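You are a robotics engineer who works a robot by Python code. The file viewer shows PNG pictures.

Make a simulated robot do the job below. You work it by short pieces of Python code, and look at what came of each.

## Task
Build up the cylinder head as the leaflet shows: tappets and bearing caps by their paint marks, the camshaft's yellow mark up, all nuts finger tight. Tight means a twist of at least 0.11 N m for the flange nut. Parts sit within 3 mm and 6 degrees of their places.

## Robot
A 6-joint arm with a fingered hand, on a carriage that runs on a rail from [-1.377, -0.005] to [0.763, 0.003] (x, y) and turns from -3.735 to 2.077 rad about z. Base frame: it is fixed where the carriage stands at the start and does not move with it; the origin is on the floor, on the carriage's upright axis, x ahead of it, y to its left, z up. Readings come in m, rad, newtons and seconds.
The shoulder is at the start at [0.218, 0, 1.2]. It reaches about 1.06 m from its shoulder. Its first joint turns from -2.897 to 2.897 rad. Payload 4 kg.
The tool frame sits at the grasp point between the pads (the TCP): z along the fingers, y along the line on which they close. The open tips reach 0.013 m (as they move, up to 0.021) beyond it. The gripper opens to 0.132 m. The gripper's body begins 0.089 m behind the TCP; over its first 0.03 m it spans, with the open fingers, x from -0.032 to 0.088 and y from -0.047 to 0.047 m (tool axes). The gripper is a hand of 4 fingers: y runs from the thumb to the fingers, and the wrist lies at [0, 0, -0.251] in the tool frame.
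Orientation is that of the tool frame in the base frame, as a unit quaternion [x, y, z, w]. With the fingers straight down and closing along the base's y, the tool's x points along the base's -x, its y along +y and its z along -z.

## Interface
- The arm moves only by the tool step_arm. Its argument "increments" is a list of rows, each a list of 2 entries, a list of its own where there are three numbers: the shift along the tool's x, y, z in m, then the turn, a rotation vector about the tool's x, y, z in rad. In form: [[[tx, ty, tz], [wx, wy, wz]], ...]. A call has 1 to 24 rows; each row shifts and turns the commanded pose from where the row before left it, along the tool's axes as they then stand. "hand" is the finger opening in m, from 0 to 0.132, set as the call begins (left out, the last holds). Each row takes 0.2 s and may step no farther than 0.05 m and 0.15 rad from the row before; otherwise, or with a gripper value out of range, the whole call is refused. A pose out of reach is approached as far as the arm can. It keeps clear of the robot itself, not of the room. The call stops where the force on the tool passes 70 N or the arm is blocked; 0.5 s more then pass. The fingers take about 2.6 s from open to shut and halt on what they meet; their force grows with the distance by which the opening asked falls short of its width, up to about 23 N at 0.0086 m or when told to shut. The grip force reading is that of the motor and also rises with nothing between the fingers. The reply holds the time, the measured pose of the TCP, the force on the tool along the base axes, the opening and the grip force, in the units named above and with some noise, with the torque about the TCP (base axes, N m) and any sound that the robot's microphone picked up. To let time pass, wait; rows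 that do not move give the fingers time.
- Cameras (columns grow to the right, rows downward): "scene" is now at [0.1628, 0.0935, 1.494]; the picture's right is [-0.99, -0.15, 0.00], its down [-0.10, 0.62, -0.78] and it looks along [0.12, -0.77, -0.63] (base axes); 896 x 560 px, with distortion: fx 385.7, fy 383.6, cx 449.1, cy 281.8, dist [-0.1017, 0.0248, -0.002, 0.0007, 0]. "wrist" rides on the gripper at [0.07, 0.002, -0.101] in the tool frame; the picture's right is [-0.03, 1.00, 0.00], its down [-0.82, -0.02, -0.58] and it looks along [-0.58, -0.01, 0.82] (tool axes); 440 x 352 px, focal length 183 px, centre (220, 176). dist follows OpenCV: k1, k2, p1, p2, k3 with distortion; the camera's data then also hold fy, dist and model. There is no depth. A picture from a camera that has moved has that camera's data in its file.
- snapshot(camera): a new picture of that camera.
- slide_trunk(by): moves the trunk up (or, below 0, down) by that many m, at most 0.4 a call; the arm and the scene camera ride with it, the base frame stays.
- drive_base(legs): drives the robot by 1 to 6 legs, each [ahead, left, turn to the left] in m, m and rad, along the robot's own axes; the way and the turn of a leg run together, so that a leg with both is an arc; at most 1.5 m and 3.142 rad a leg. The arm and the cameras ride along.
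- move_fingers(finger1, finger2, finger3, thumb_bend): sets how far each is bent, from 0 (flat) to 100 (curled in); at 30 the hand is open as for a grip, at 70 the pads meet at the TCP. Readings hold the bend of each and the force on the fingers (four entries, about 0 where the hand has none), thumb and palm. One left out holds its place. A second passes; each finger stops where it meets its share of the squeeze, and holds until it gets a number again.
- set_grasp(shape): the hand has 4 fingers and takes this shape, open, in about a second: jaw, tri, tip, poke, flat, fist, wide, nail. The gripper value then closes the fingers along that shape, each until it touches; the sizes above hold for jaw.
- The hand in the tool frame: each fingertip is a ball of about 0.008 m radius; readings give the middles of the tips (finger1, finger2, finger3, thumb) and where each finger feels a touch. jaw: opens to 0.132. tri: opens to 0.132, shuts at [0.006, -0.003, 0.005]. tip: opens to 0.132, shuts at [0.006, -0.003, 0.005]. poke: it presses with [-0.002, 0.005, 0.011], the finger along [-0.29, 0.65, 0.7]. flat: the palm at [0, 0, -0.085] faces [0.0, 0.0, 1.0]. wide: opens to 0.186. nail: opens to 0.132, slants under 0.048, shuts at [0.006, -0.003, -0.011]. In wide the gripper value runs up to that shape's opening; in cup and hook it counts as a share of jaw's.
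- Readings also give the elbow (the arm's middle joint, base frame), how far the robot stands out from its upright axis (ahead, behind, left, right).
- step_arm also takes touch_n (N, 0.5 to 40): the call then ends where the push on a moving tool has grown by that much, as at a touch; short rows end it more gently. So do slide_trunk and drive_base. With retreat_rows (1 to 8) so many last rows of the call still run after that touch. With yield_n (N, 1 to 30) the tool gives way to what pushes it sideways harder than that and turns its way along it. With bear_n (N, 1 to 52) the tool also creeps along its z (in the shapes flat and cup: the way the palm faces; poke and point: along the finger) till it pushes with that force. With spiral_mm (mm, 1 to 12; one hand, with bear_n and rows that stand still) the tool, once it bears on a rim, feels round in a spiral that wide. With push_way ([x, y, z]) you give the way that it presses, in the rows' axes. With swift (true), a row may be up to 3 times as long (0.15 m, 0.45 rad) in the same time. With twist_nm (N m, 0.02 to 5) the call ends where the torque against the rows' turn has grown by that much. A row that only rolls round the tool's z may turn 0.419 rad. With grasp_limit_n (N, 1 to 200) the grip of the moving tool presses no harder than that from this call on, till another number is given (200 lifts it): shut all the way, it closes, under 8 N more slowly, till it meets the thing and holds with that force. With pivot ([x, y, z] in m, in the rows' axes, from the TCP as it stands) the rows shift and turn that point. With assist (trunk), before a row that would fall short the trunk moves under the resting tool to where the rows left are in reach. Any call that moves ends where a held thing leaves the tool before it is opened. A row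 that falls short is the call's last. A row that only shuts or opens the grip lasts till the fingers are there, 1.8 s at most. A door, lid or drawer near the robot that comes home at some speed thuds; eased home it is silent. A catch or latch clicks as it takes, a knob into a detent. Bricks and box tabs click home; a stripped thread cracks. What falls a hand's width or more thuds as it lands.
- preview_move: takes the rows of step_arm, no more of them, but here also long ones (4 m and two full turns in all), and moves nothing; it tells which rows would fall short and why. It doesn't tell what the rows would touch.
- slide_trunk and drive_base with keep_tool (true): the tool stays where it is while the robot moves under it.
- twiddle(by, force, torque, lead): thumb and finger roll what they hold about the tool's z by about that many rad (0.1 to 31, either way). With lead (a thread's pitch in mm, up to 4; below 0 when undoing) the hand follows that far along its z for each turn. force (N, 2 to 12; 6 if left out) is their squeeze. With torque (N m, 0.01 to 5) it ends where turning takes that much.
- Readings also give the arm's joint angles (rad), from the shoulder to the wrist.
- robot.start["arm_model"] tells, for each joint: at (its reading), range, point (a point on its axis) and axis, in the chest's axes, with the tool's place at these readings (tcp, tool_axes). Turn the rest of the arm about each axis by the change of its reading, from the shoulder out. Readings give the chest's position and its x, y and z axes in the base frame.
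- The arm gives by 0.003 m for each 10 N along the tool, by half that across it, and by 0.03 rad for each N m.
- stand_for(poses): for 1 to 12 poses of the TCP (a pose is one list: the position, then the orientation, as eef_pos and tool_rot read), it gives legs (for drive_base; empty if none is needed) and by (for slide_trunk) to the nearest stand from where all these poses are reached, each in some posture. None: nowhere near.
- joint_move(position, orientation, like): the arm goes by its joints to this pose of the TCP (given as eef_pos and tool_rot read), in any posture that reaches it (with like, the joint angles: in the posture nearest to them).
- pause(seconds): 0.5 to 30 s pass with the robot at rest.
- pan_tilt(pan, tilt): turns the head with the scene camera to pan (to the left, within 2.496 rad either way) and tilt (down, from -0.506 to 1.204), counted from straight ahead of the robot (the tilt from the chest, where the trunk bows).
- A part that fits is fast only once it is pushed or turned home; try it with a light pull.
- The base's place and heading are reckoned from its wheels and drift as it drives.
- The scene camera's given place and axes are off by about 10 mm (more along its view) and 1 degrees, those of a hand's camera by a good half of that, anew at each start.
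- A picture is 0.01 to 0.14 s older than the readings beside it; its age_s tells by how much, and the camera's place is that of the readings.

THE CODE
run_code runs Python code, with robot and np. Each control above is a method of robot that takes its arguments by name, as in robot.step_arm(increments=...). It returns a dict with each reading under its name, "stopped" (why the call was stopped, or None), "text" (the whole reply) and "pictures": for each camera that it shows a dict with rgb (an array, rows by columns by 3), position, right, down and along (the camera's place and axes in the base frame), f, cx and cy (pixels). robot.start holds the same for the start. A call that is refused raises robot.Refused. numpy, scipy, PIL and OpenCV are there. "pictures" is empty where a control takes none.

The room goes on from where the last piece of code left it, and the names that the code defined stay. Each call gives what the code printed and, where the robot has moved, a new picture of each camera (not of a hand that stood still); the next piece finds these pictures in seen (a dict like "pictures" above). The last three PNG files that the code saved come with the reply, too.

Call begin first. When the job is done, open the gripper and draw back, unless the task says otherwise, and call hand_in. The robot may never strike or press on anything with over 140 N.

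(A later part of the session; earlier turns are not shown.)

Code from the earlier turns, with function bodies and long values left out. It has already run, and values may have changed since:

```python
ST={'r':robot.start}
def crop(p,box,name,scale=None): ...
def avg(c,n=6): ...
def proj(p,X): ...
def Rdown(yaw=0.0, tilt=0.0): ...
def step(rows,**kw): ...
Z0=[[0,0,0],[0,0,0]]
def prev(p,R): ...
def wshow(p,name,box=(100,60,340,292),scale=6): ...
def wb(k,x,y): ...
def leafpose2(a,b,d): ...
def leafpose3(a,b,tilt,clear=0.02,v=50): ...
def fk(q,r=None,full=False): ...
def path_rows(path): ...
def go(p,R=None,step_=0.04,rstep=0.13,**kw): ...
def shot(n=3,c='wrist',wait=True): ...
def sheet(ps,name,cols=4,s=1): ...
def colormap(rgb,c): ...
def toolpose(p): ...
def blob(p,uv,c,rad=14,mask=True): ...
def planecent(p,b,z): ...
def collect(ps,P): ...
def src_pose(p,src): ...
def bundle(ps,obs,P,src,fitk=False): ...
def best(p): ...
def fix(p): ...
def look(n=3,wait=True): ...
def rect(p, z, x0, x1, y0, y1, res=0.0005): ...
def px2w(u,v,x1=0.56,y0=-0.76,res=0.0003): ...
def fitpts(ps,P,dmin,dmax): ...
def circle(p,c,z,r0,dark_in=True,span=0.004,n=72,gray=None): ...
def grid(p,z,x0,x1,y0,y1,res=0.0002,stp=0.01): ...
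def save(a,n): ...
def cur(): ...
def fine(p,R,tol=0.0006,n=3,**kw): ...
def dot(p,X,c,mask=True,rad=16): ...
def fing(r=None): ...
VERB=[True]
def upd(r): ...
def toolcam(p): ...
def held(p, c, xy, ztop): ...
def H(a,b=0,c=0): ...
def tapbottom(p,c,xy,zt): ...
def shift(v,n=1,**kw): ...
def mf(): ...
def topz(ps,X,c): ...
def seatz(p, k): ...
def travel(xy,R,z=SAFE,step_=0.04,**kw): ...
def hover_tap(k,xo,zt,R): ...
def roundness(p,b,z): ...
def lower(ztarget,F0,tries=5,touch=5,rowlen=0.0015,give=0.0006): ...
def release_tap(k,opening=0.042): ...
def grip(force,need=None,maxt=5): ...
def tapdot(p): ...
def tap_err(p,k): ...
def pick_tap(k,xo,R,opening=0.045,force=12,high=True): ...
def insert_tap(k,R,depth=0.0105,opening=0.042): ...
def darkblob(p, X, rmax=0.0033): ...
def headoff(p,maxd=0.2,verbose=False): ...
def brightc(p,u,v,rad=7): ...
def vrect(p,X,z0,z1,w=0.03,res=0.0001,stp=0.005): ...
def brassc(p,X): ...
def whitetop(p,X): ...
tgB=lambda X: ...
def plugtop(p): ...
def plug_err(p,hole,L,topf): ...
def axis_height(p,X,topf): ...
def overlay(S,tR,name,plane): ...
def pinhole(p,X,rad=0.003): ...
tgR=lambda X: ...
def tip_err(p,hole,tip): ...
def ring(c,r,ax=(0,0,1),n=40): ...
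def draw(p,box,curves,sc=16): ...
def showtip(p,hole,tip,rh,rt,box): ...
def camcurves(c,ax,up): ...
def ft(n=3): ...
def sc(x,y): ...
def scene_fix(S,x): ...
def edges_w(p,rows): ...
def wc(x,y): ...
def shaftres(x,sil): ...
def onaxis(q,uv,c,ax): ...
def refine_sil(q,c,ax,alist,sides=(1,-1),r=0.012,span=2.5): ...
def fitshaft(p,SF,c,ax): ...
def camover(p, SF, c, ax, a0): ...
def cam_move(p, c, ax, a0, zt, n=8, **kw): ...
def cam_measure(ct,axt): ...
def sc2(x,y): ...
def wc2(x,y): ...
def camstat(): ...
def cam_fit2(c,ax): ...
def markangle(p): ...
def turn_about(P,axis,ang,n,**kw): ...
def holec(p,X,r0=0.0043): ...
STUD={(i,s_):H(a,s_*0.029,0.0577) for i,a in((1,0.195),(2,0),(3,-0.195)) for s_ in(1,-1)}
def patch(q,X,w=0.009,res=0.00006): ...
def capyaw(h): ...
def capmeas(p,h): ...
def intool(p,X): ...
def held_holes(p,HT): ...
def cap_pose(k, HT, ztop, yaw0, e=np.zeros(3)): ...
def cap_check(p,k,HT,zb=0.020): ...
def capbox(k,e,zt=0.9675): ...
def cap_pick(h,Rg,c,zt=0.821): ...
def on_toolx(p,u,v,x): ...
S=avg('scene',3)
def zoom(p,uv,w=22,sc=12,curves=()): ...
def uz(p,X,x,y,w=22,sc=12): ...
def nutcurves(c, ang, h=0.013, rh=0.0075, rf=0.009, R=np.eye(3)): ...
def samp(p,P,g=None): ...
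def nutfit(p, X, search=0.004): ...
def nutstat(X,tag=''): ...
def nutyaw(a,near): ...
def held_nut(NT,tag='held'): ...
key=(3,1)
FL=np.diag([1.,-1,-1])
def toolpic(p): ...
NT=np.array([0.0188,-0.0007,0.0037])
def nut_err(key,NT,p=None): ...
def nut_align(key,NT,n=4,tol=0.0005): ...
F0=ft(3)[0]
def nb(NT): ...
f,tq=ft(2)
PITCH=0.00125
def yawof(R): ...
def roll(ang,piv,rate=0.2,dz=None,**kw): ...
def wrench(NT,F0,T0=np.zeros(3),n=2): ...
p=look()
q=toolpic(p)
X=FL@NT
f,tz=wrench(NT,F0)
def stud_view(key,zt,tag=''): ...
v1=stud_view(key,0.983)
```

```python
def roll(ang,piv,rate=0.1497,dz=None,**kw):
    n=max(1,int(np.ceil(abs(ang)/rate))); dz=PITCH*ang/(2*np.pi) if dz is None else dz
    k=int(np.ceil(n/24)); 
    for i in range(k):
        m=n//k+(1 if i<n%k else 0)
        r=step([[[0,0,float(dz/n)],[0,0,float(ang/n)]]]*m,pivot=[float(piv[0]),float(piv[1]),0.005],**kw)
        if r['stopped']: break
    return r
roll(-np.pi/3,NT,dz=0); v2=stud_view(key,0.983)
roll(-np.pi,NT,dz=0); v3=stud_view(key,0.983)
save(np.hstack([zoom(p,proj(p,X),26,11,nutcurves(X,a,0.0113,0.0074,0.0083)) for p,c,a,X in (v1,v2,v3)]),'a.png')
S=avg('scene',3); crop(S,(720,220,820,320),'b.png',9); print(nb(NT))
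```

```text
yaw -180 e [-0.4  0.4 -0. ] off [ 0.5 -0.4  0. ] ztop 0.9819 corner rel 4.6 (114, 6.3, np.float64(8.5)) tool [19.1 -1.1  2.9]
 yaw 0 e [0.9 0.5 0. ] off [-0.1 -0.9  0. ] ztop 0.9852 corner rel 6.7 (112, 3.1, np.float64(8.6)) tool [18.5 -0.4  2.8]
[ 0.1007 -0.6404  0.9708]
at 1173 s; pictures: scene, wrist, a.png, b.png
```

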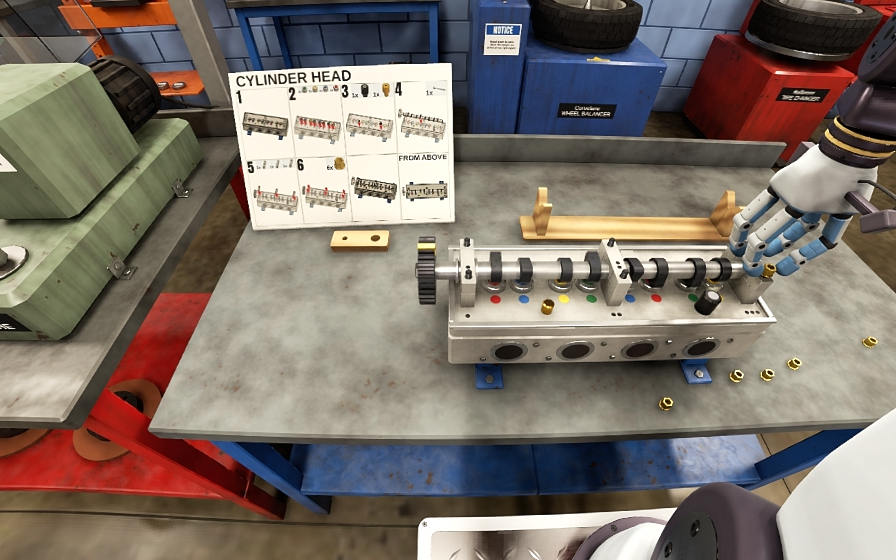

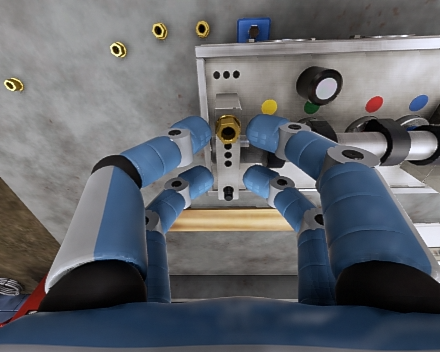

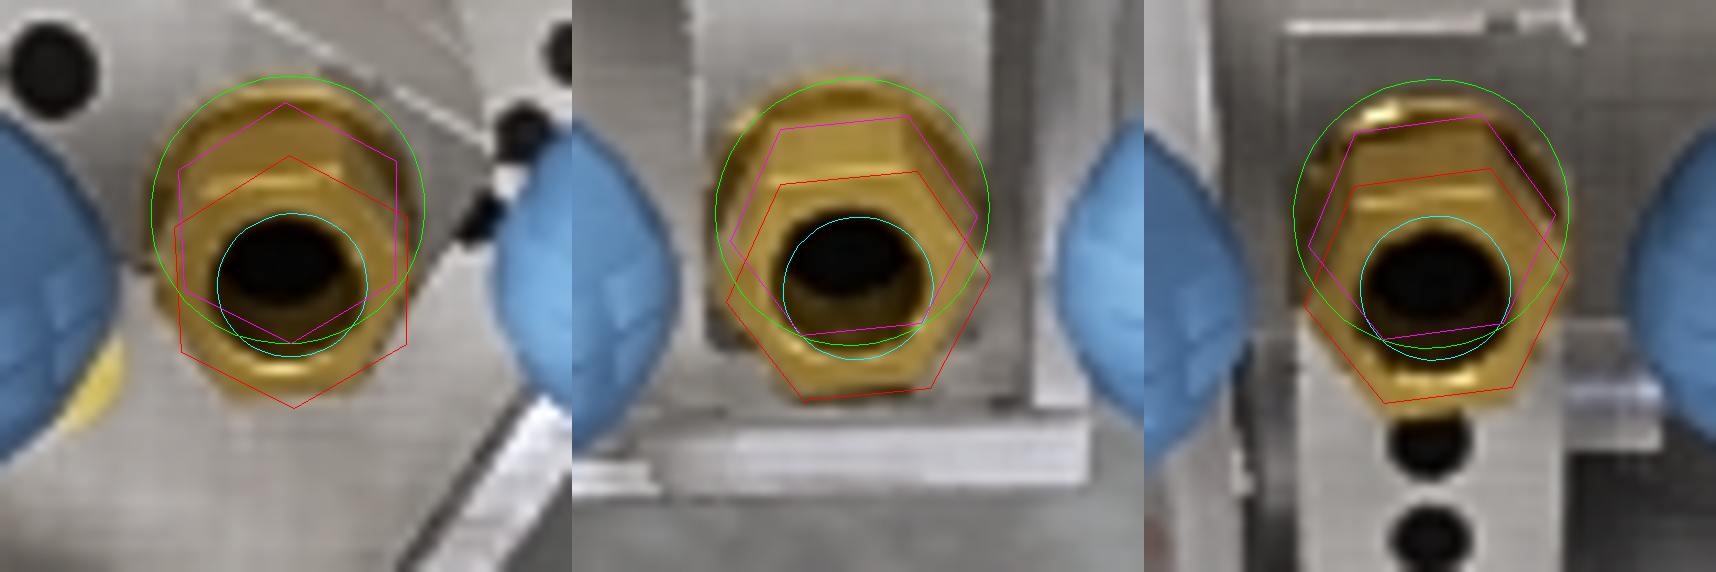

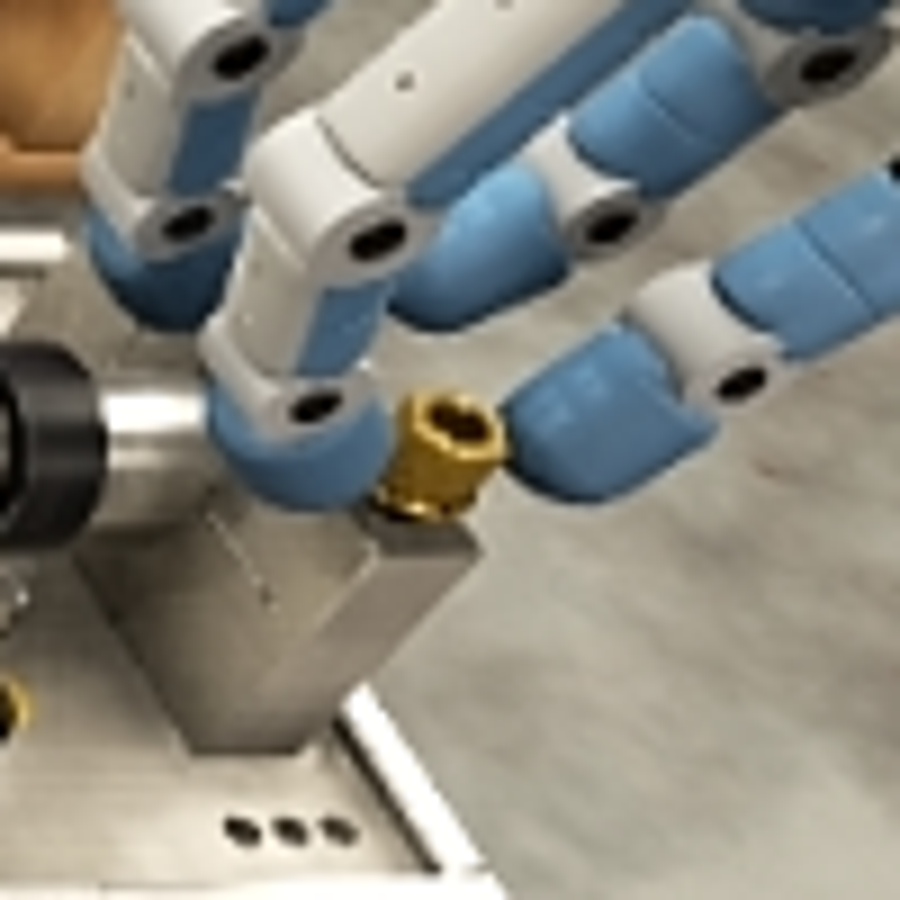

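```python
PIV=np.array([0.0185,-0.0003,0.0])
def pivpos():
    t,R=cur(); return t+R@PIV
def close(force,w=0.0):
    step([Z0],hand=w,grasp_limit_n=force)
    for i in range(8):
        r=upd(robot.pause(seconds=0.5))
        if min(r['finger forces'][0],r['finger forces'][4])>0.7*force: break
def stroke(ax,yaw0,ang,ztop,force=8,tw=0.1,back=True,parts=2):
    Rr=Rdown(yaw0); P=np.array([ax[0],ax[1],ztop+0.003])-Rr@PIV
    fine(P,Rr,tol=0.0007,n=2,touch_n=6)
    F0,T0=ft(1)
    close(force); f,tz=wrench(PIV,F0,n=1); print(' grip',pivpos().round(4),f.round(1),round(tz,3),ST['r']['finger forces'],end='\n')
    done=0
    for i in range(parts):
        y0=yawof(cur()[1]); VERB[0]=False; r=roll(ang/parts,PIV,twist_nm=tw); VERB[0]=True
        f,tz=wrench(PIV,F0,n=1); d=(y0-yawof(cur()[1])+0.5)%(2*np.pi)-0.5; done+=d
        print('  turned',round(np.degrees(done)),pivpos().round(4),f.round(1),round(tz,3),ST['r']['finger forces'],r['stopped'])
        if r['stopped'] or np.abs(f).max()>7: return done,True
    step([Z0]*2,hand=0.021)
    if back: roll(-done,PIV,dz=0)
    return done,False
ax=np.array([0.1006,-0.6408]); ztop=0.9832; tot=np.radians(240)
for k in range(3):
    d,stp=stroke(ax,np.radians(4),np.radians(240),ztop,back=False); tot+=d; ztop-=PITCH*d/2/np.pi
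    if stp: break
    roll(-np.pi/3,PIV,dz=0); va=stud_view(key,ztop); roll(-np.pi,PIV,dz=0); vb=stud_view(key,ztop)
print(np.degrees(tot),ztop)
```

```text
grip [ 0.1    -0.6406  0.9867] [-0.9  0.   0.2] -0.007 [7.4, 0.0, 0.0, 0.1, 7.7, 0.1]
  turned 120 [ 0.1007 -0.6407  0.9867] [-0.8 -0.1 -0. ] 0.017 [8.1, 0.1, 0.1, 0.0, 7.5, 0.1] None
  turned 240 [ 0.1014 -0.6407  0.986 ] [-1.4  0.2  0.2] 0.028 [8.4, 0.0, 0.0, 0.0, 7.3, 0.0] None
 yaw -176 e [-0.2  0.4 -0. ] off [ 0.4 -0.3  0. ] ztop 0.9814 corner rel 3.0 (117, 6.6, np.float64(8.6)) tool [18.3  0.4  3.9]
 yaw 4 e [ 0.1  0.3 -0. ] off [-0.1 -0.7  0. ] ztop 0.9841 corner rel 2.7 (113, 4.3, np.float64(8.6)) tool [18.4 -0.7  3.6]
 grip [ 0.0998 -0.6408  0.9854] [ 0.4  0.5 -0.3] 0.008 [6.8, 0.0, 0.0, 0.1, 5.9, 0.1]
  turned 120 [ 0.1    -0.6402  0.9842] [ 0.8  0.2 -0.3] 0.03 [6.6, 0.1, 0.0, 0.0, 7.1, 0.0] None
  turned 240 [ 0.1005 -0.6399  0.9841] [ 0.6 -0.1 -0.2] -0.008 [6.2, 0.1, 0.0, 0.1, 6.6, 0.0] None
 yaw -176 e [-0.2  0.7  0. ] off [ 0.6 -0.5  0. ] ztop 0.98 corner rel 5.5 (116, 3.8, np.float64(8.5)) tool [18.5 -0.6  3.1]
 yaw 4 e [-0.2  1.   0. ] off [-0.1 -0.9  0. ] ztop 0.9837 corner rel 4.8 (114, 3.1, np.float64(8.7)) tool [18.8  0.2  3.9]
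 grip [ 0.1001 -0.6415  0.9842] [-0.1 -0.  -0.3] -0.001 [8.8, 0.1, 0.0, 0.1, 8.4, 0.1]
  turned 120 [ 0.1    -0.6414  0.984 ] [ 0.   0.6 -0.4] 0.02 [8.3, 0.0, 0.0, 0.1, 8.8, 0.0] None
  turned 240 [ 0.1009 -0.6399  0.9842] [ 0.6  1.3 -0.2] 0.012 [8.4, 0.1, 0.1, 0.0, 8.5, 0.0] None
 yaw -176 e [0.6 1.1 0. ] off [-0.5 -0.2  0. ] ztop 0.9803 corner rel 5.8 (116, 5.4, np.float64(8.7)) tool [18.2 -0.   4.2]
 yaw 4 e [-0.1  0.6  0. ] off [ 0.1 -0.9  0. ] ztop 0.983 corner rel 5.6 (111, 2.3, np.float64(8.6)) tool [18.4  0.2  3.4]
959.2452073557432 0.9807026208077925
at 1235 s; pictures: scene, wrist
```

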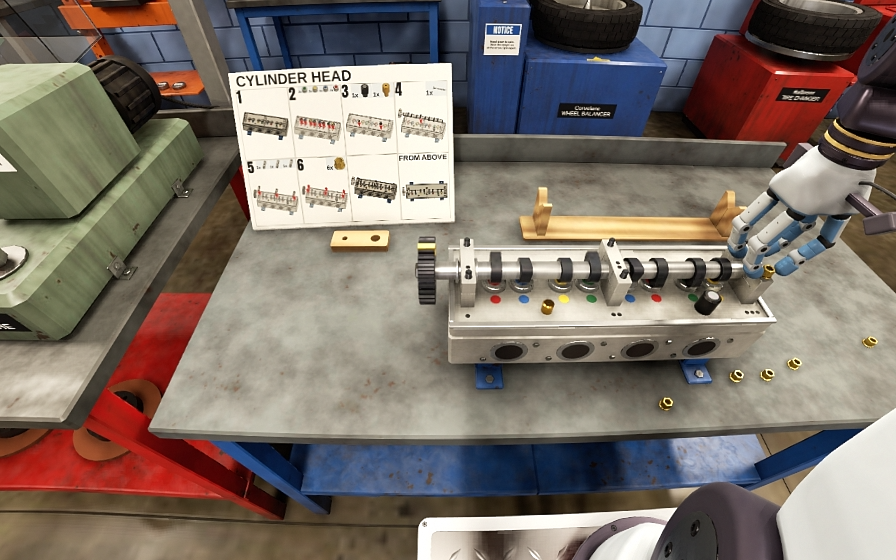

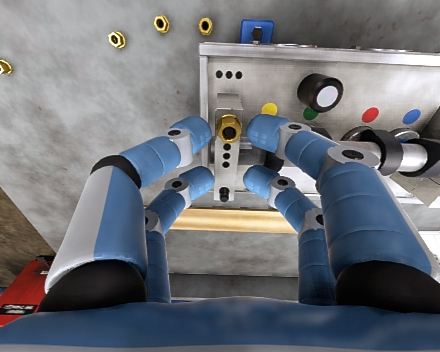

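```python
ZFLOOR=0.9828
def stroke(ax,yaw0,ang,ztop,force=8,tw=0.1,back=True,parts=2):
    zz=max(ztop+0.003,ZFLOOR); dzt=min(PITCH*ang/2/np.pi,zz-ZFLOOR)
    Rr=Rdown(yaw0); P=np.array([ax[0],ax[1],zz])-Rr@PIV
    fine(P,Rr,tol=0.0007,n=2,touch_n=6)
    F0,T0=ft(1); ST['F0']=F0
    close(force); f,tz=wrench(PIV,F0,n=1); print(' grip',pivpos().round(4),f.round(1),round(tz,3),ST['r']['finger forces'],end='\n')
    done=0
    for i in range(parts):
        y0=yawof(cur()[1]); VERB[0]=False; r=roll(ang/parts,PIV,dz=dzt/parts,twist_nm=tw); VERB[0]=True
        for l in r['text'].split('\n'):
            if 'sound' in l or 'hear' in l: print('  >>',l)
        f,tz=wrench(PIV,F0,n=1); d=(y0-yawof(cur()[1])+0.5)%(2*np.pi)-0.5; done+=d
        print('  turned',round(np.degrees(done)),pivpos().round(4),f.round(1),round(tz,3),ST['r']['finger forces'],r['stopped'])
        if r['stopped'] or np.abs(f).max()>7 or tz>0.075: return done,True
    step([Z0]*2,hand=0.021)
    if back: roll(-done,PIV,dz=0)
    return done,False
ax=np.array([0.1005,-0.6405]); ztop=0.9812
for k in range(4):
    d,stp=stroke(ax,np.radians(5),np.radians(240),ztop,back=False); tot+=d; ztop-=PITCH*d/2/np.pi
    if stp: break
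    roll(-np.pi/3,PIV,dz=0); va=stud_view(key,ztop); roll(-np.pi,PIV,dz=0); vb=stud_view(key,ztop)
print(np.degrees(tot),ztop); fing()
p=look(); q=toolpic(p); X=FL@np.array([0.0185,-0.0003,0.0038])
save(zoom(q,proj(q,X),30,13,nutcurves(X,np.pi/2,0.0113,0.0074,0.0083)),'a.png')
```

```text
grip [ 0.1004 -0.6404  0.9846] [ 1.2  0.7 -0. ] 0.023 [8.0, 0.0, 0.0, 0.0, 6.7, 0.0]
  turned 120 [ 0.1003 -0.641   0.9842] [-2.1 -0.8 -0.2] 0.039 [8.4, 0.1, 0.1, 0.1, 7.0, 0.0] None
  turned 240 [ 0.1001 -0.6408  0.9842] [-3.1  2.4 -0.6] 0.03 [9.5, 0.0, 0.0, 0.0, 6.4, 0.1] None
 yaw -175 e [-0.2  0.6 -0. ] off [ 0.4 -0.5  0. ] ztop 0.979 corner rel 6.1 (118, 5.9, np.float64(8.5)) tool [18.7  0.3  3.6]
 yaw 5 e [ 0.5  0.2 -0. ] off [-0.6 -0.8  0. ] ztop 0.9821 corner rel 7.5 (110, 2.8, np.float64(8.7)) tool [18.5 -0.7  3.7]
 grip [ 0.1021 -0.6405  0.9828] [-0.6 -0.1  0.4] 0.008 [6.8, 0.0, 0.1, 0.1, 7.1, 0.0]
  turned 120 [ 0.1009 -0.6412  0.9821] [-1.8 -0.6  0.1] -0.036 [7.9, 0.0, 0.1, 0.0, 6.8, 0.1] None
  turned 241 [ 0.101  -0.6401  0.9835] [-2.8  1.5  0.3] 0.013 [8.5, 0.1, 0.0, 0.0, 5.3, 0.0] None
 yaw -175 e [-0.1  0.8  0. ] off [ 0.6 -0.7  0. ] ztop 0.9775 corner rel 4.6 (122, 5.9, np.float64(8.6)) tool [18.   0.7  3.1]
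 yaw 5 e [-0.2  0.1  0. ] off [ 0.1 -0.5  0. ] ztop 0.9809 corner rel -9.0 (114, 0.9, np.float64(8.5)) tool [19.4 -1.6  3.6]
 grip [ 0.1009 -0.6402  0.9829] [ 1.5  0.7 -0.2] 0.028 [9.0, 0.0, 0.1, 0.0, 7.3, 0.0]
  turned 120 [ 0.0985 -0.6402  0.9834] [-4.7  0.1 -0.1] 0.025 [9.5, 0.0, 0.0, 0.0, 8.5, 0.0] None
  turned 240 [ 0.1013 -0.6393  0.9826] [-1.2  3.4  0.2] 0.064 [10.0, 0.0, 0.0, 0.1, 8.3, 0.0] None
 yaw -175 e [ 0.   0.6 -0. ] off [ 0.3 -0.3  0. ] ztop 0.9779 corner rel 22.4 (125, 9.5, np.float64(8.6)) tool [19.2 -0.3  3.9]
 yaw 5 e [1.4 0.8 0. ] off [-0.7 -1.2  0. ] ztop 0.9811 corner rel 23.2 (115, 4.9, np.float64(8.6)) tool [17.4 -0.1  4.9]
 grip [ 0.1005 -0.6399  0.983 ] [0.8 1.3 0.2] 0.028 [7.2, 0.1, 0.0, 0.0, 6.2, 0.1]
  turned 120 [ 0.1003 -0.6409  0.9839] [-2.1 -0.8 -0. ] 0.11 [9.9, 0.0, 0.1, 0.0, 8.7, 0.0] None
1800.4468082695178 0.9782791611079382
 tips [[0.0177, 0.012, 0.005], [-0.0177, 0.0056, 0.0039], [-0.0182, -0.0055, 0.0044], [0.0179, -0.0129, 0.005]] ff [9.9, 0.0, 0.1, 0.0, 8.7, 0.0] bend [68.0, 71.0, 71.0, 67.0]
  > mean force: [-2.27, -1.0, -0.17]
  > touch: [[0.0189, 0.0068, 0.0053], -, -, [0.0201, -0.0077, 0.0059]]
at 1304 s; pictures: scene, wrist, a.png
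```

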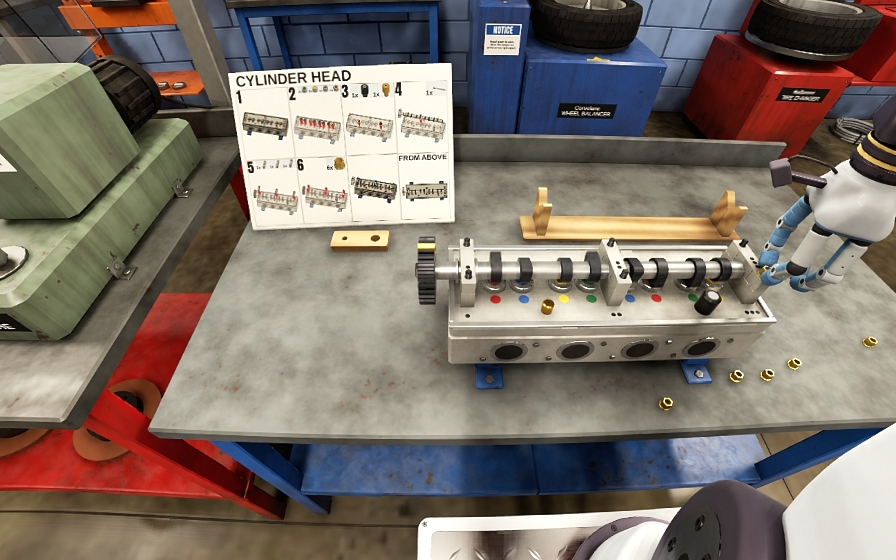

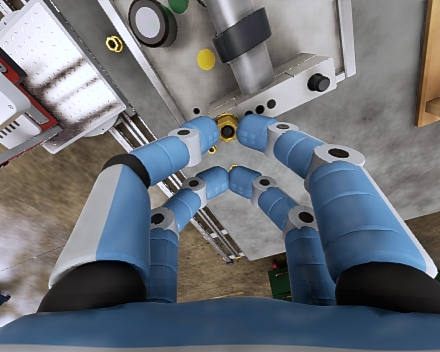

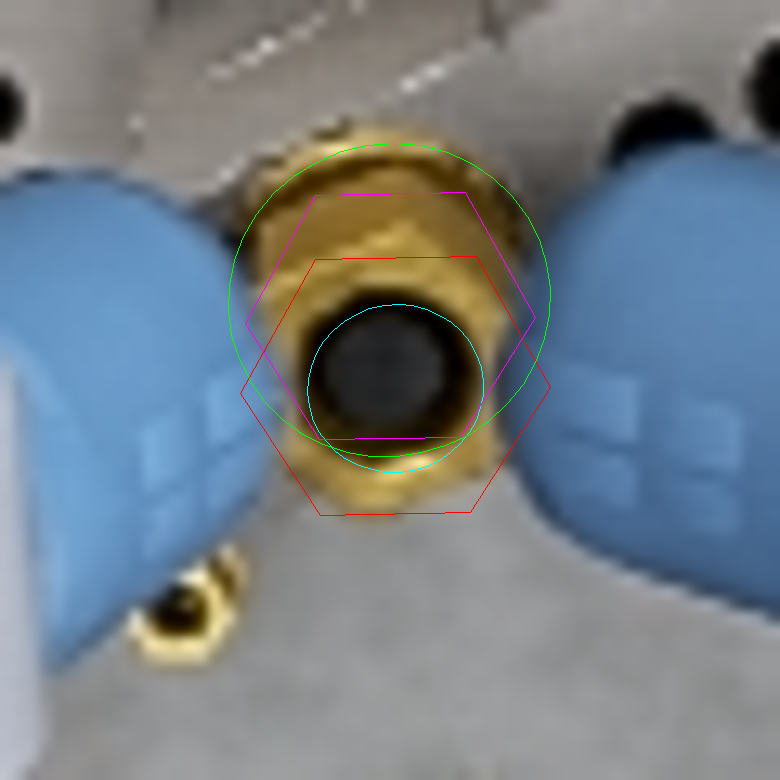

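```python
f,tz=wrench(PIV,ST['F0'],n=6); print(f,tz)
step([Z0]*2,hand=0.021); 
t,R=cur(); roll(yawof(R)-np.radians(-160),PIV,dz=0)
ZSEAT=0.979
va=stud_view(key,ZSEAT)
save(zoom(va[0],proj(va[0],va[1]),30,13,nutcurves(va[1],va[2],0.0113,0.0074,0.0083)),'a.png')
print(np.degrees(va[2]),ft(6))
```

```text
[-2.3517 -1.0567  0.1283] 0.06579172395979943
 yaw -160 e [0.1 0.8 0. ] off [ 0.3 -0.6  0. ] ztop 0.9774 corner rel 1.9 (115, 3.8, np.float64(8.7)) tool [18.9  0.1  4.3]
22.095520765117474 (array([ 0.0833,  0.0467, -0.0733]), array([ 0.0067, -0.0067,  0.01  ]))
at 1314 s; pictures: scene, wrist, a.png
```

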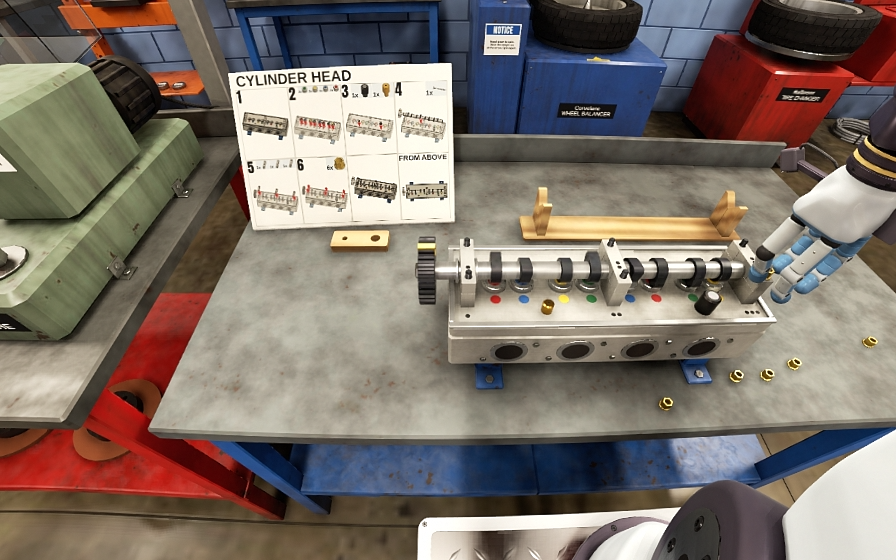

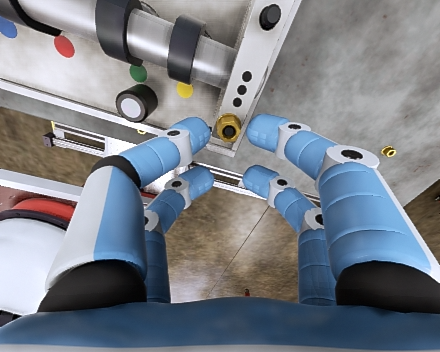

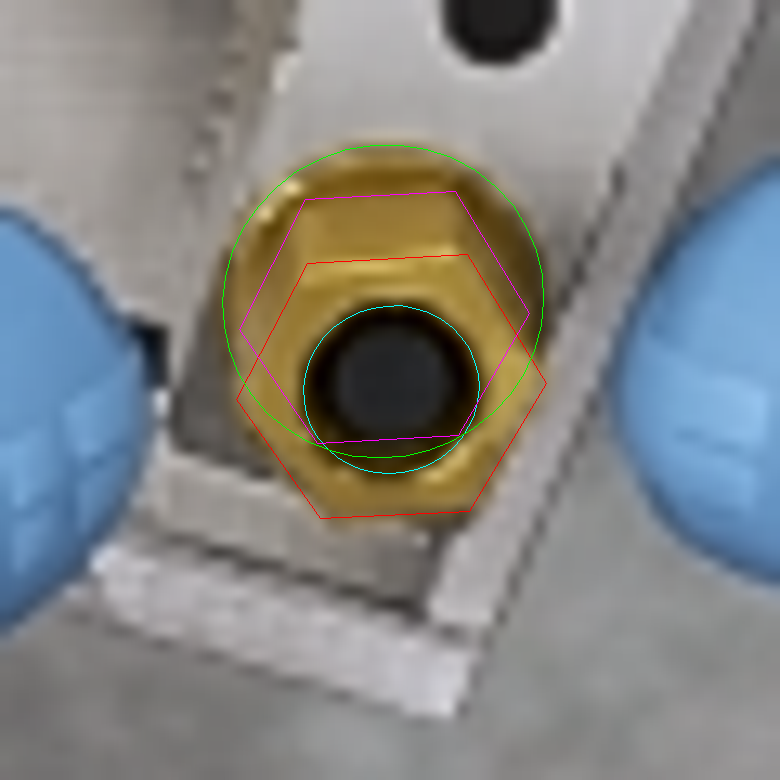

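```python
def tighten(ax,yaw0,z=0.9815,force=18,target=0.17,stepa=0.05,nmax=16):
    Rr=Rdown(yaw0); P=np.array([ax[0],ax[1],z])-Rr@PIV
    fine(P,Rr,tol=0.0006,n=3,touch_n=6)
    F0,T0=ft(3); ST['F0']=F0
    close(force); mf(); f,tz=wrench(PIV,F0,n=2); print(' grip',pivpos().round(4),f.round(1),round(tz,3),ST['r']['finger forces'])
    y0=yawof(cur()[1]); hist=[]
    for i in range(nmax):
        roll(stepa,PIV,dz=0); f,tz=wrench(PIV,F0,n=3); d=(y0-yawof(cur()[1])+0.5)%(2*np.pi)-0.5
        if tz>target-0.02:
            f2,tz2=wrench(PIV,F0,n=5); tz=(3*tz+5*tz2)/8
        r=ST['r']; hist.append(tz)
        print('  %.1f'%np.degrees(d),f.round(1),'tz %.3f'%tz,r['finger forces'][:5],[l for l in r['text'].split('\n') if l.startswith('touch')])
        if tz>target or np.abs(f).max()>8: break
    return hist
ax=np.array([0.1008,-0.6404])
hist=tighten(ax,np.radians(-158),nmax=10)
p=look(); q=toolpic(p); X=FL@np.array([0.0185,-0.0003,0.0028])
save(zoom(q,proj(q,X),30,13,nutcurves(X,np.pi/2,0.0113,0.0074,0.0083)),'a.png')
```

```text
grip [ 0.1009 -0.6394  0.9815] [0.9 1.  0.2] -0.023 [7.3, 0.0, 0.1, 0.0, 8.4, 0.0]
  3.0 [ 0.5  0.6 -0.1] tz 0.011 [7.0, 0.1, 0.0, 0.0, 8.0] ['touch: [[0.0187, 0.0088, 0.007], -, -, [0.0198, -0.0056, 0.0055]]']
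  5.8 [0.4 0.2 0.2] tz 0.031 [16.0, 0.0, 0.0, 0.1, 17.0] ['touch: [[0.0198, 0.0095, 0.0084], -, -, [0.0185, -0.0059, 0.0051]]']
  8.4 [0.3 0.8 0.1] tz 0.082 [16.9, 0.0, 0.0, 0.1, 17.6] ['touch: [[0.018, 0.0087, 0.0054], -, -, [0.0191, -0.0057, 0.005]]']
  11.4 [ 0.   0.6 -0. ] tz 0.094 [17.2, 0.0, 0.0, 0.0, 17.4] ['touch: [[0.017, 0.0087, 0.0052], -, -, [0.0188, -0.0064, 0.0046]]']
  14.2 [-0.7  0.2 -0.1] tz 0.133 [18.1, 0.0, 0.0, 0.0, 17.8] ['touch: [[0.0162, 0.0085, 0.0045], -, -, [0.0191, -0.0061, 0.0048]]']
  17.2 [-0.9  0.2  0.1] tz 0.116 [18.9, 0.0, 0.0, 0.0, 18.1] ['touch: [[0.0164, 0.0079, 0.005], -, -, [0.0188, -0.0059, 0.0055]]']
  20.0 [-1.4  1.8  0.1] tz 0.135 [19.1, 0.1, 0.0, 0.0, 18.7] ['touch: [[0.0174, 0.0084, 0.0048], -, -, [0.019, -0.0056, 0.0051]]']
  23.0 [-1.1  3.1  0.3] tz 0.083 [17.6, 0.0, 0.0, 0.0, 18.4] ['touch: [[0.0196, 0.0082, 0.0051], -, -, [0.0192, -0.0065, 0.0051]]']
  26.3 [-0.6  9.   0.2] tz -0.026 [16.9, 0.1, 0.0, 0.1, 15.5] ['touch: [[0.021, 0.0076, 0.0053], -, -, [0.0199, -0.0058, 0.0051]]']
at 1341 s; pictures: scene, wrist, a.png
```

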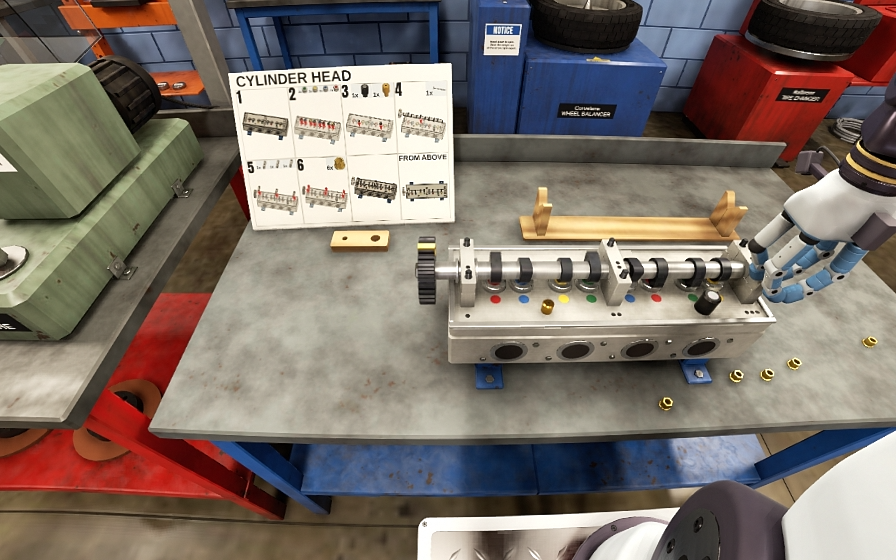

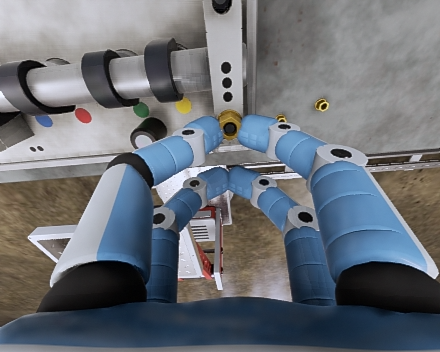

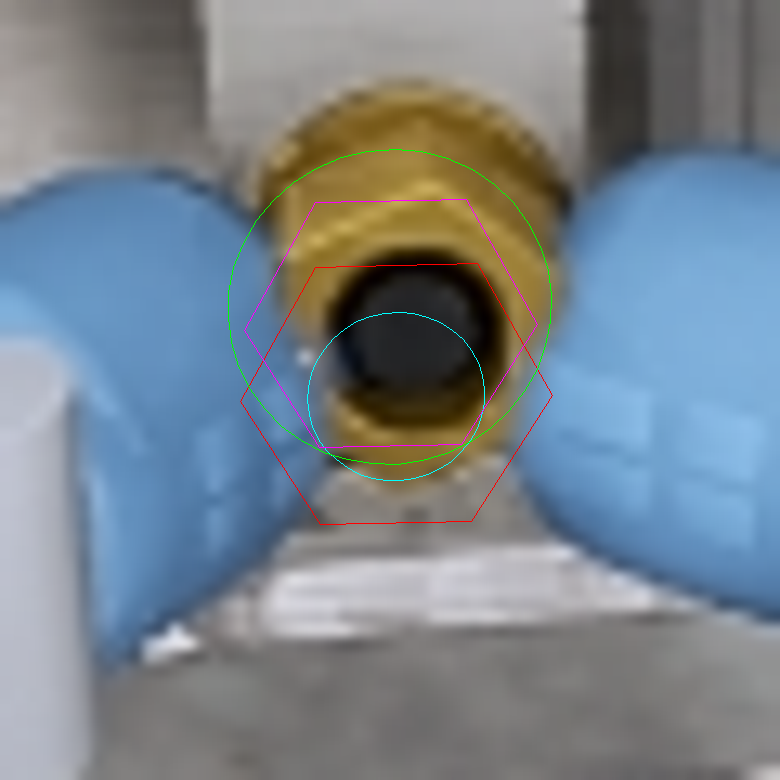

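```python
step([Z0]*2,hand=0.021); print(mf())
Rr=Rdown(np.radians(-160)); P=np.array([ax[0],ax[1],0.9832])-Rr@PIV; print(fine(P,Rr,touch_n=6))
vb=stud_view(key,ZSEAT)
print(np.degrees(va[2]),np.degrees(vb[2]))
save(np.hstack([zoom(v[0],proj(v[0],v[1]),24,15,nutcurves(v[1],va[2],0.0113,0.0074,0.0083)[:1]) for v in (va,vb)]),'a.png')
```

```text
[ 0.05 -0.08  0.05]
(array([-0.5527,  0.2459, -0.8099]), array([1.1866, 1.3317, 0.4984]))
 yaw -160 e [-0.8  0.5 -0. ] off [ 0.5 -0.5  0. ] ztop 0.9775 corner rel -2.6 (116, 2.3, np.float64(8.6)) tool [19.2 -0.   3.1]
22.095520765117474 17.484707809532733
at 1347 s; pictures: scene, wrist, a.png
```

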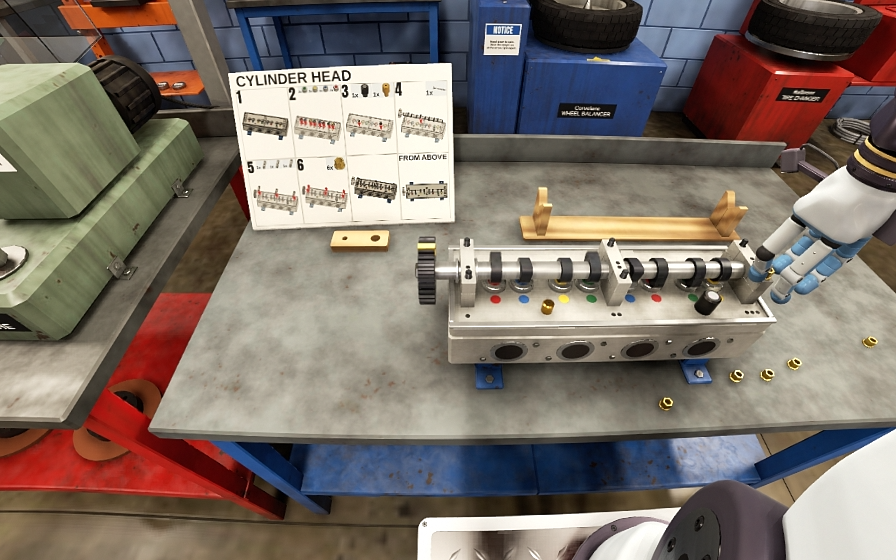

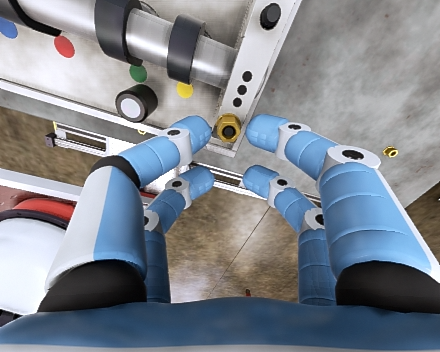

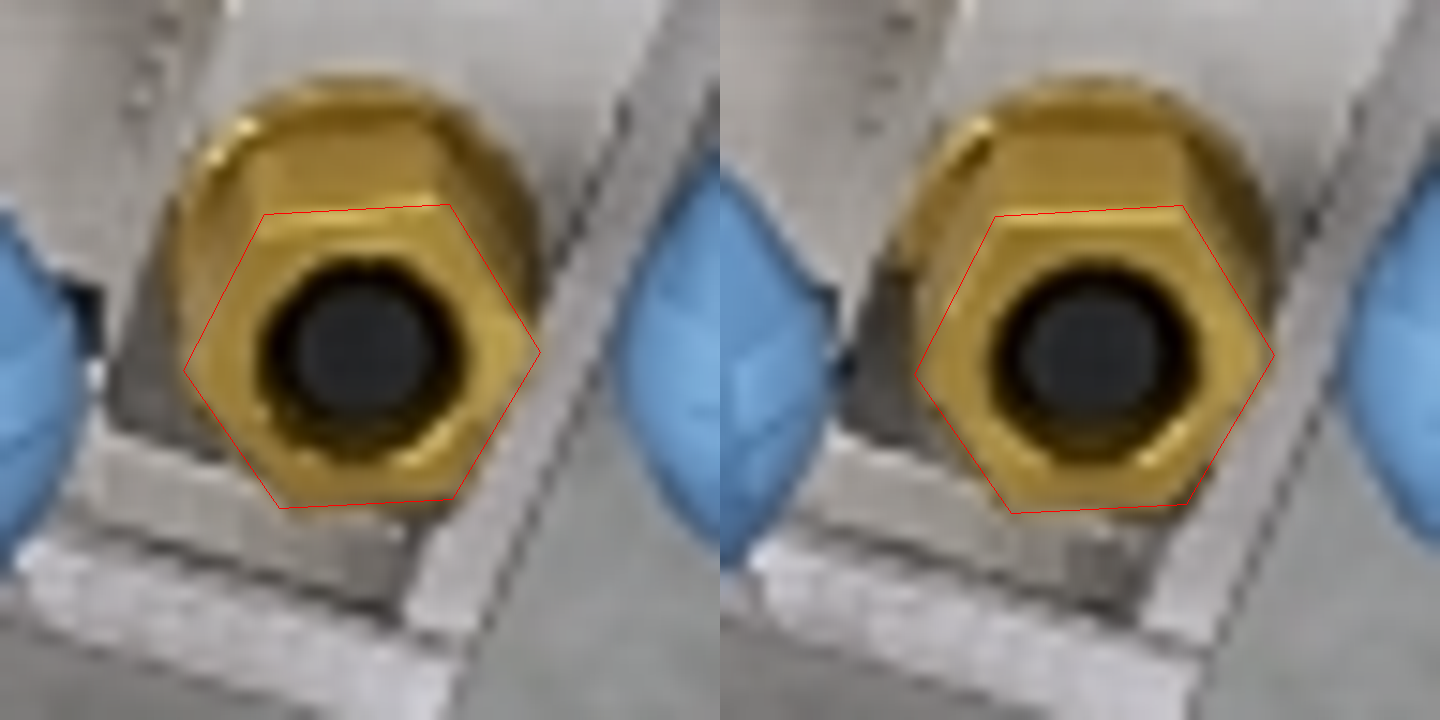

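```python
def close_hard(force=23):
    step([Z0],hand=0.0,grasp_limit_n=8); upd(robot.pause(seconds=0.5))
    for i in range(6):
        r=step([Z0]*2,hand=0.0,grasp_limit_n=force); r=upd(robot.pause(seconds=0.5))
        if min(r['finger forces'][0],r['finger forces'][4])>0.82*force: break
def final_twist(ax,yaw0,z=0.9815,force=23,steps=(0.15,0.07,0.05),target=0.16):
    Rr=Rdown(yaw0); P=np.array([ax[0],ax[1],z])-Rr@PIV
    fine(P,Rr,tol=0.0006,n=3,touch_n=6)
    F0,T0=ft(3); ST['F0']=F0
    close_hard(force); f,tz=wrench(PIV,F0,n=2); print(' grip',pivpos().round(4),f.round(1),round(tz,3),ST['r']['finger forces'])
    y0=yawof(cur()[1]); best=0
    for a in steps:
        r=roll(a,PIV,dz=0); t,R=cur(); fi=np.array(r['wrist_force'])-F0; ti=(np.array(r['torque'])-np.cross(R@np.array([PIV[0],PIV[1],0.005]),fi))[2]
        f,tz=wrench(PIV,F0,n=8); d=(y0-yawof(cur()[1])+0.5)%(2*np.pi)-0.5; r=ST['r']; best=max(best,tz)
        print('  %.1f'%np.degrees(d),f.round(1),'first %.2f held %.3f'%(ti,tz),r['finger forces'][:5])
        if tz>target or np.abs(f).max()>4 or tz<best-0.03: break
    step([Z0]*2,hand=0.021); return best
best=final_twist(np.array([0.1005,-0.6403]),np.radians(-162))
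Rr=Rdown(np.radians(-160)); P=np.array([ax[0],ax[1],0.9832])-Rr@PIV; print(fine(P,Rr,touch_n=6))
vc=stud_view(key,ZSEAT); print(np.degrees(vc[2]))
save(np.hstack([zoom(v[0],proj(v[0],v[1]),24,12,nutcurves(v[1],va[2],0.0113,0.0074,0.0083)[:1]) for v in (va,vb,vc)]),'a.png')
```

```text
grip [ 0.1008 -0.6405  0.9815] [-0.5 -0.3 -0.5] 0.006 [21.7, 0.0, 0.1, 0.0, 20.6, 0.0]
  8.6 [ 0.6  0.4 -0.3] first 0.15 held 0.115 [23.5, 0.0, 0.0, 0.0, 22.8]
  12.7 [-0.   0.7 -0.3] first 0.04 held 0.103 [22.6, 0.1, 0.0, 0.1, 23.0]
  15.7 [-0.4  1.2 -0.5] first 0.16 held 0.177 [23.4, 0.1, 0.0, 0.0, 23.4]
(array([ 0.0523, -0.4538,  0.1589]), array([ 2.2592,  6.4293, -2.9979]))
Traceback (most recent call last):
  File "code136", line 20, in <module>
    vc=stud_view(key,ZSEAT); print(np.degrees(vc[2]))
  File "code129", line 4, in stud_view
    p=look(3); e=headoff(p,0.25); e=np.zeros(3) if e is None else e
  File "code21", line 13, in look
    def look(n=3,wait=True): return fix(shot(n,'wrist',wait))
                                    ~~~^^^^^^^^^^^^^^^^^^^^^^
  File "code21", line 9, in fix
    t,R=best(q); C=R@MC
        ~~~~^^^
TypeError: 'numpy.float64' object is not callable
at 1372 s; pictures: scene, wrist
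```

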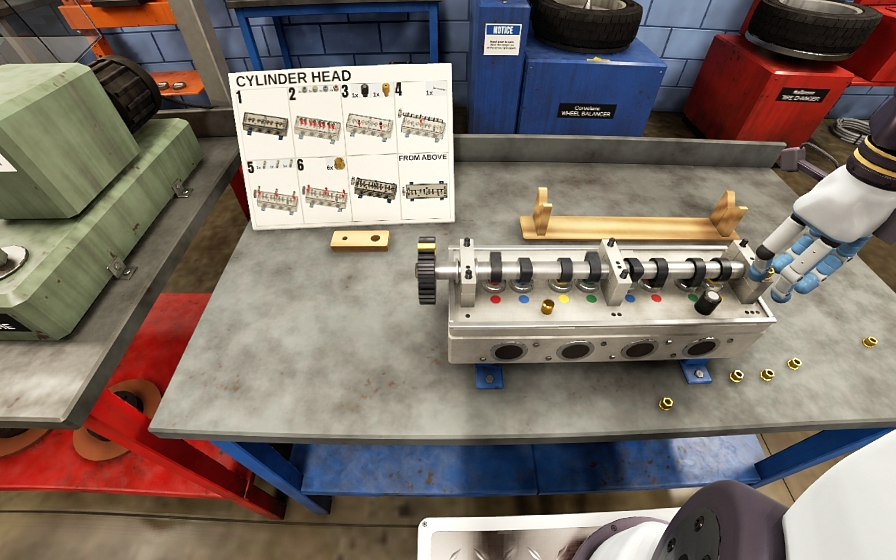

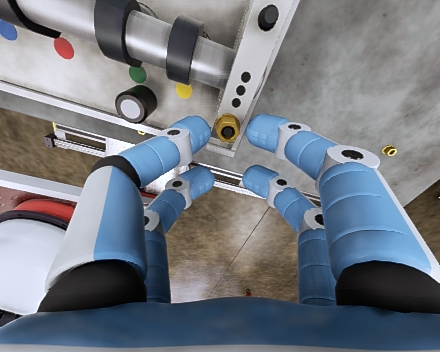

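```python
import linecache, ast
TQ={(3,1):float(best)}
def restore(name):
    found=None
    for i in range(1,200):
        src=''.join(linecache.getlines('code%d'%i))
        if not src: continue
        try: tree=ast.parse(src)
        except Exception: continue
        for nd in tree.body:
            if isinstance(nd,ast.FunctionDef) and nd.name==name: found=(i,ast.get_source_segment(src,nd))
    print(found[0]); print(found[1]); exec(found[1],globals())
restore('best')
vc=stud_view(key,ZSEAT); print(np.degrees(vc[2]))
save(np.hstack([zoom(v[0],proj(v[0],v[1]),24,12,nutcurves(v[1],va[2],0.0113,0.0074,0.0083)[:1]) for v in (va,vb,vc)]),'a.png')
```

```text
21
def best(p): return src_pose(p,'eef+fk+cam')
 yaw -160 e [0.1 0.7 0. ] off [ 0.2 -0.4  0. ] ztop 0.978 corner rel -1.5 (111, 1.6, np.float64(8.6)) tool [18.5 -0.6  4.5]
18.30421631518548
at 1372 s; pictures: scene, wrist, a.png
```

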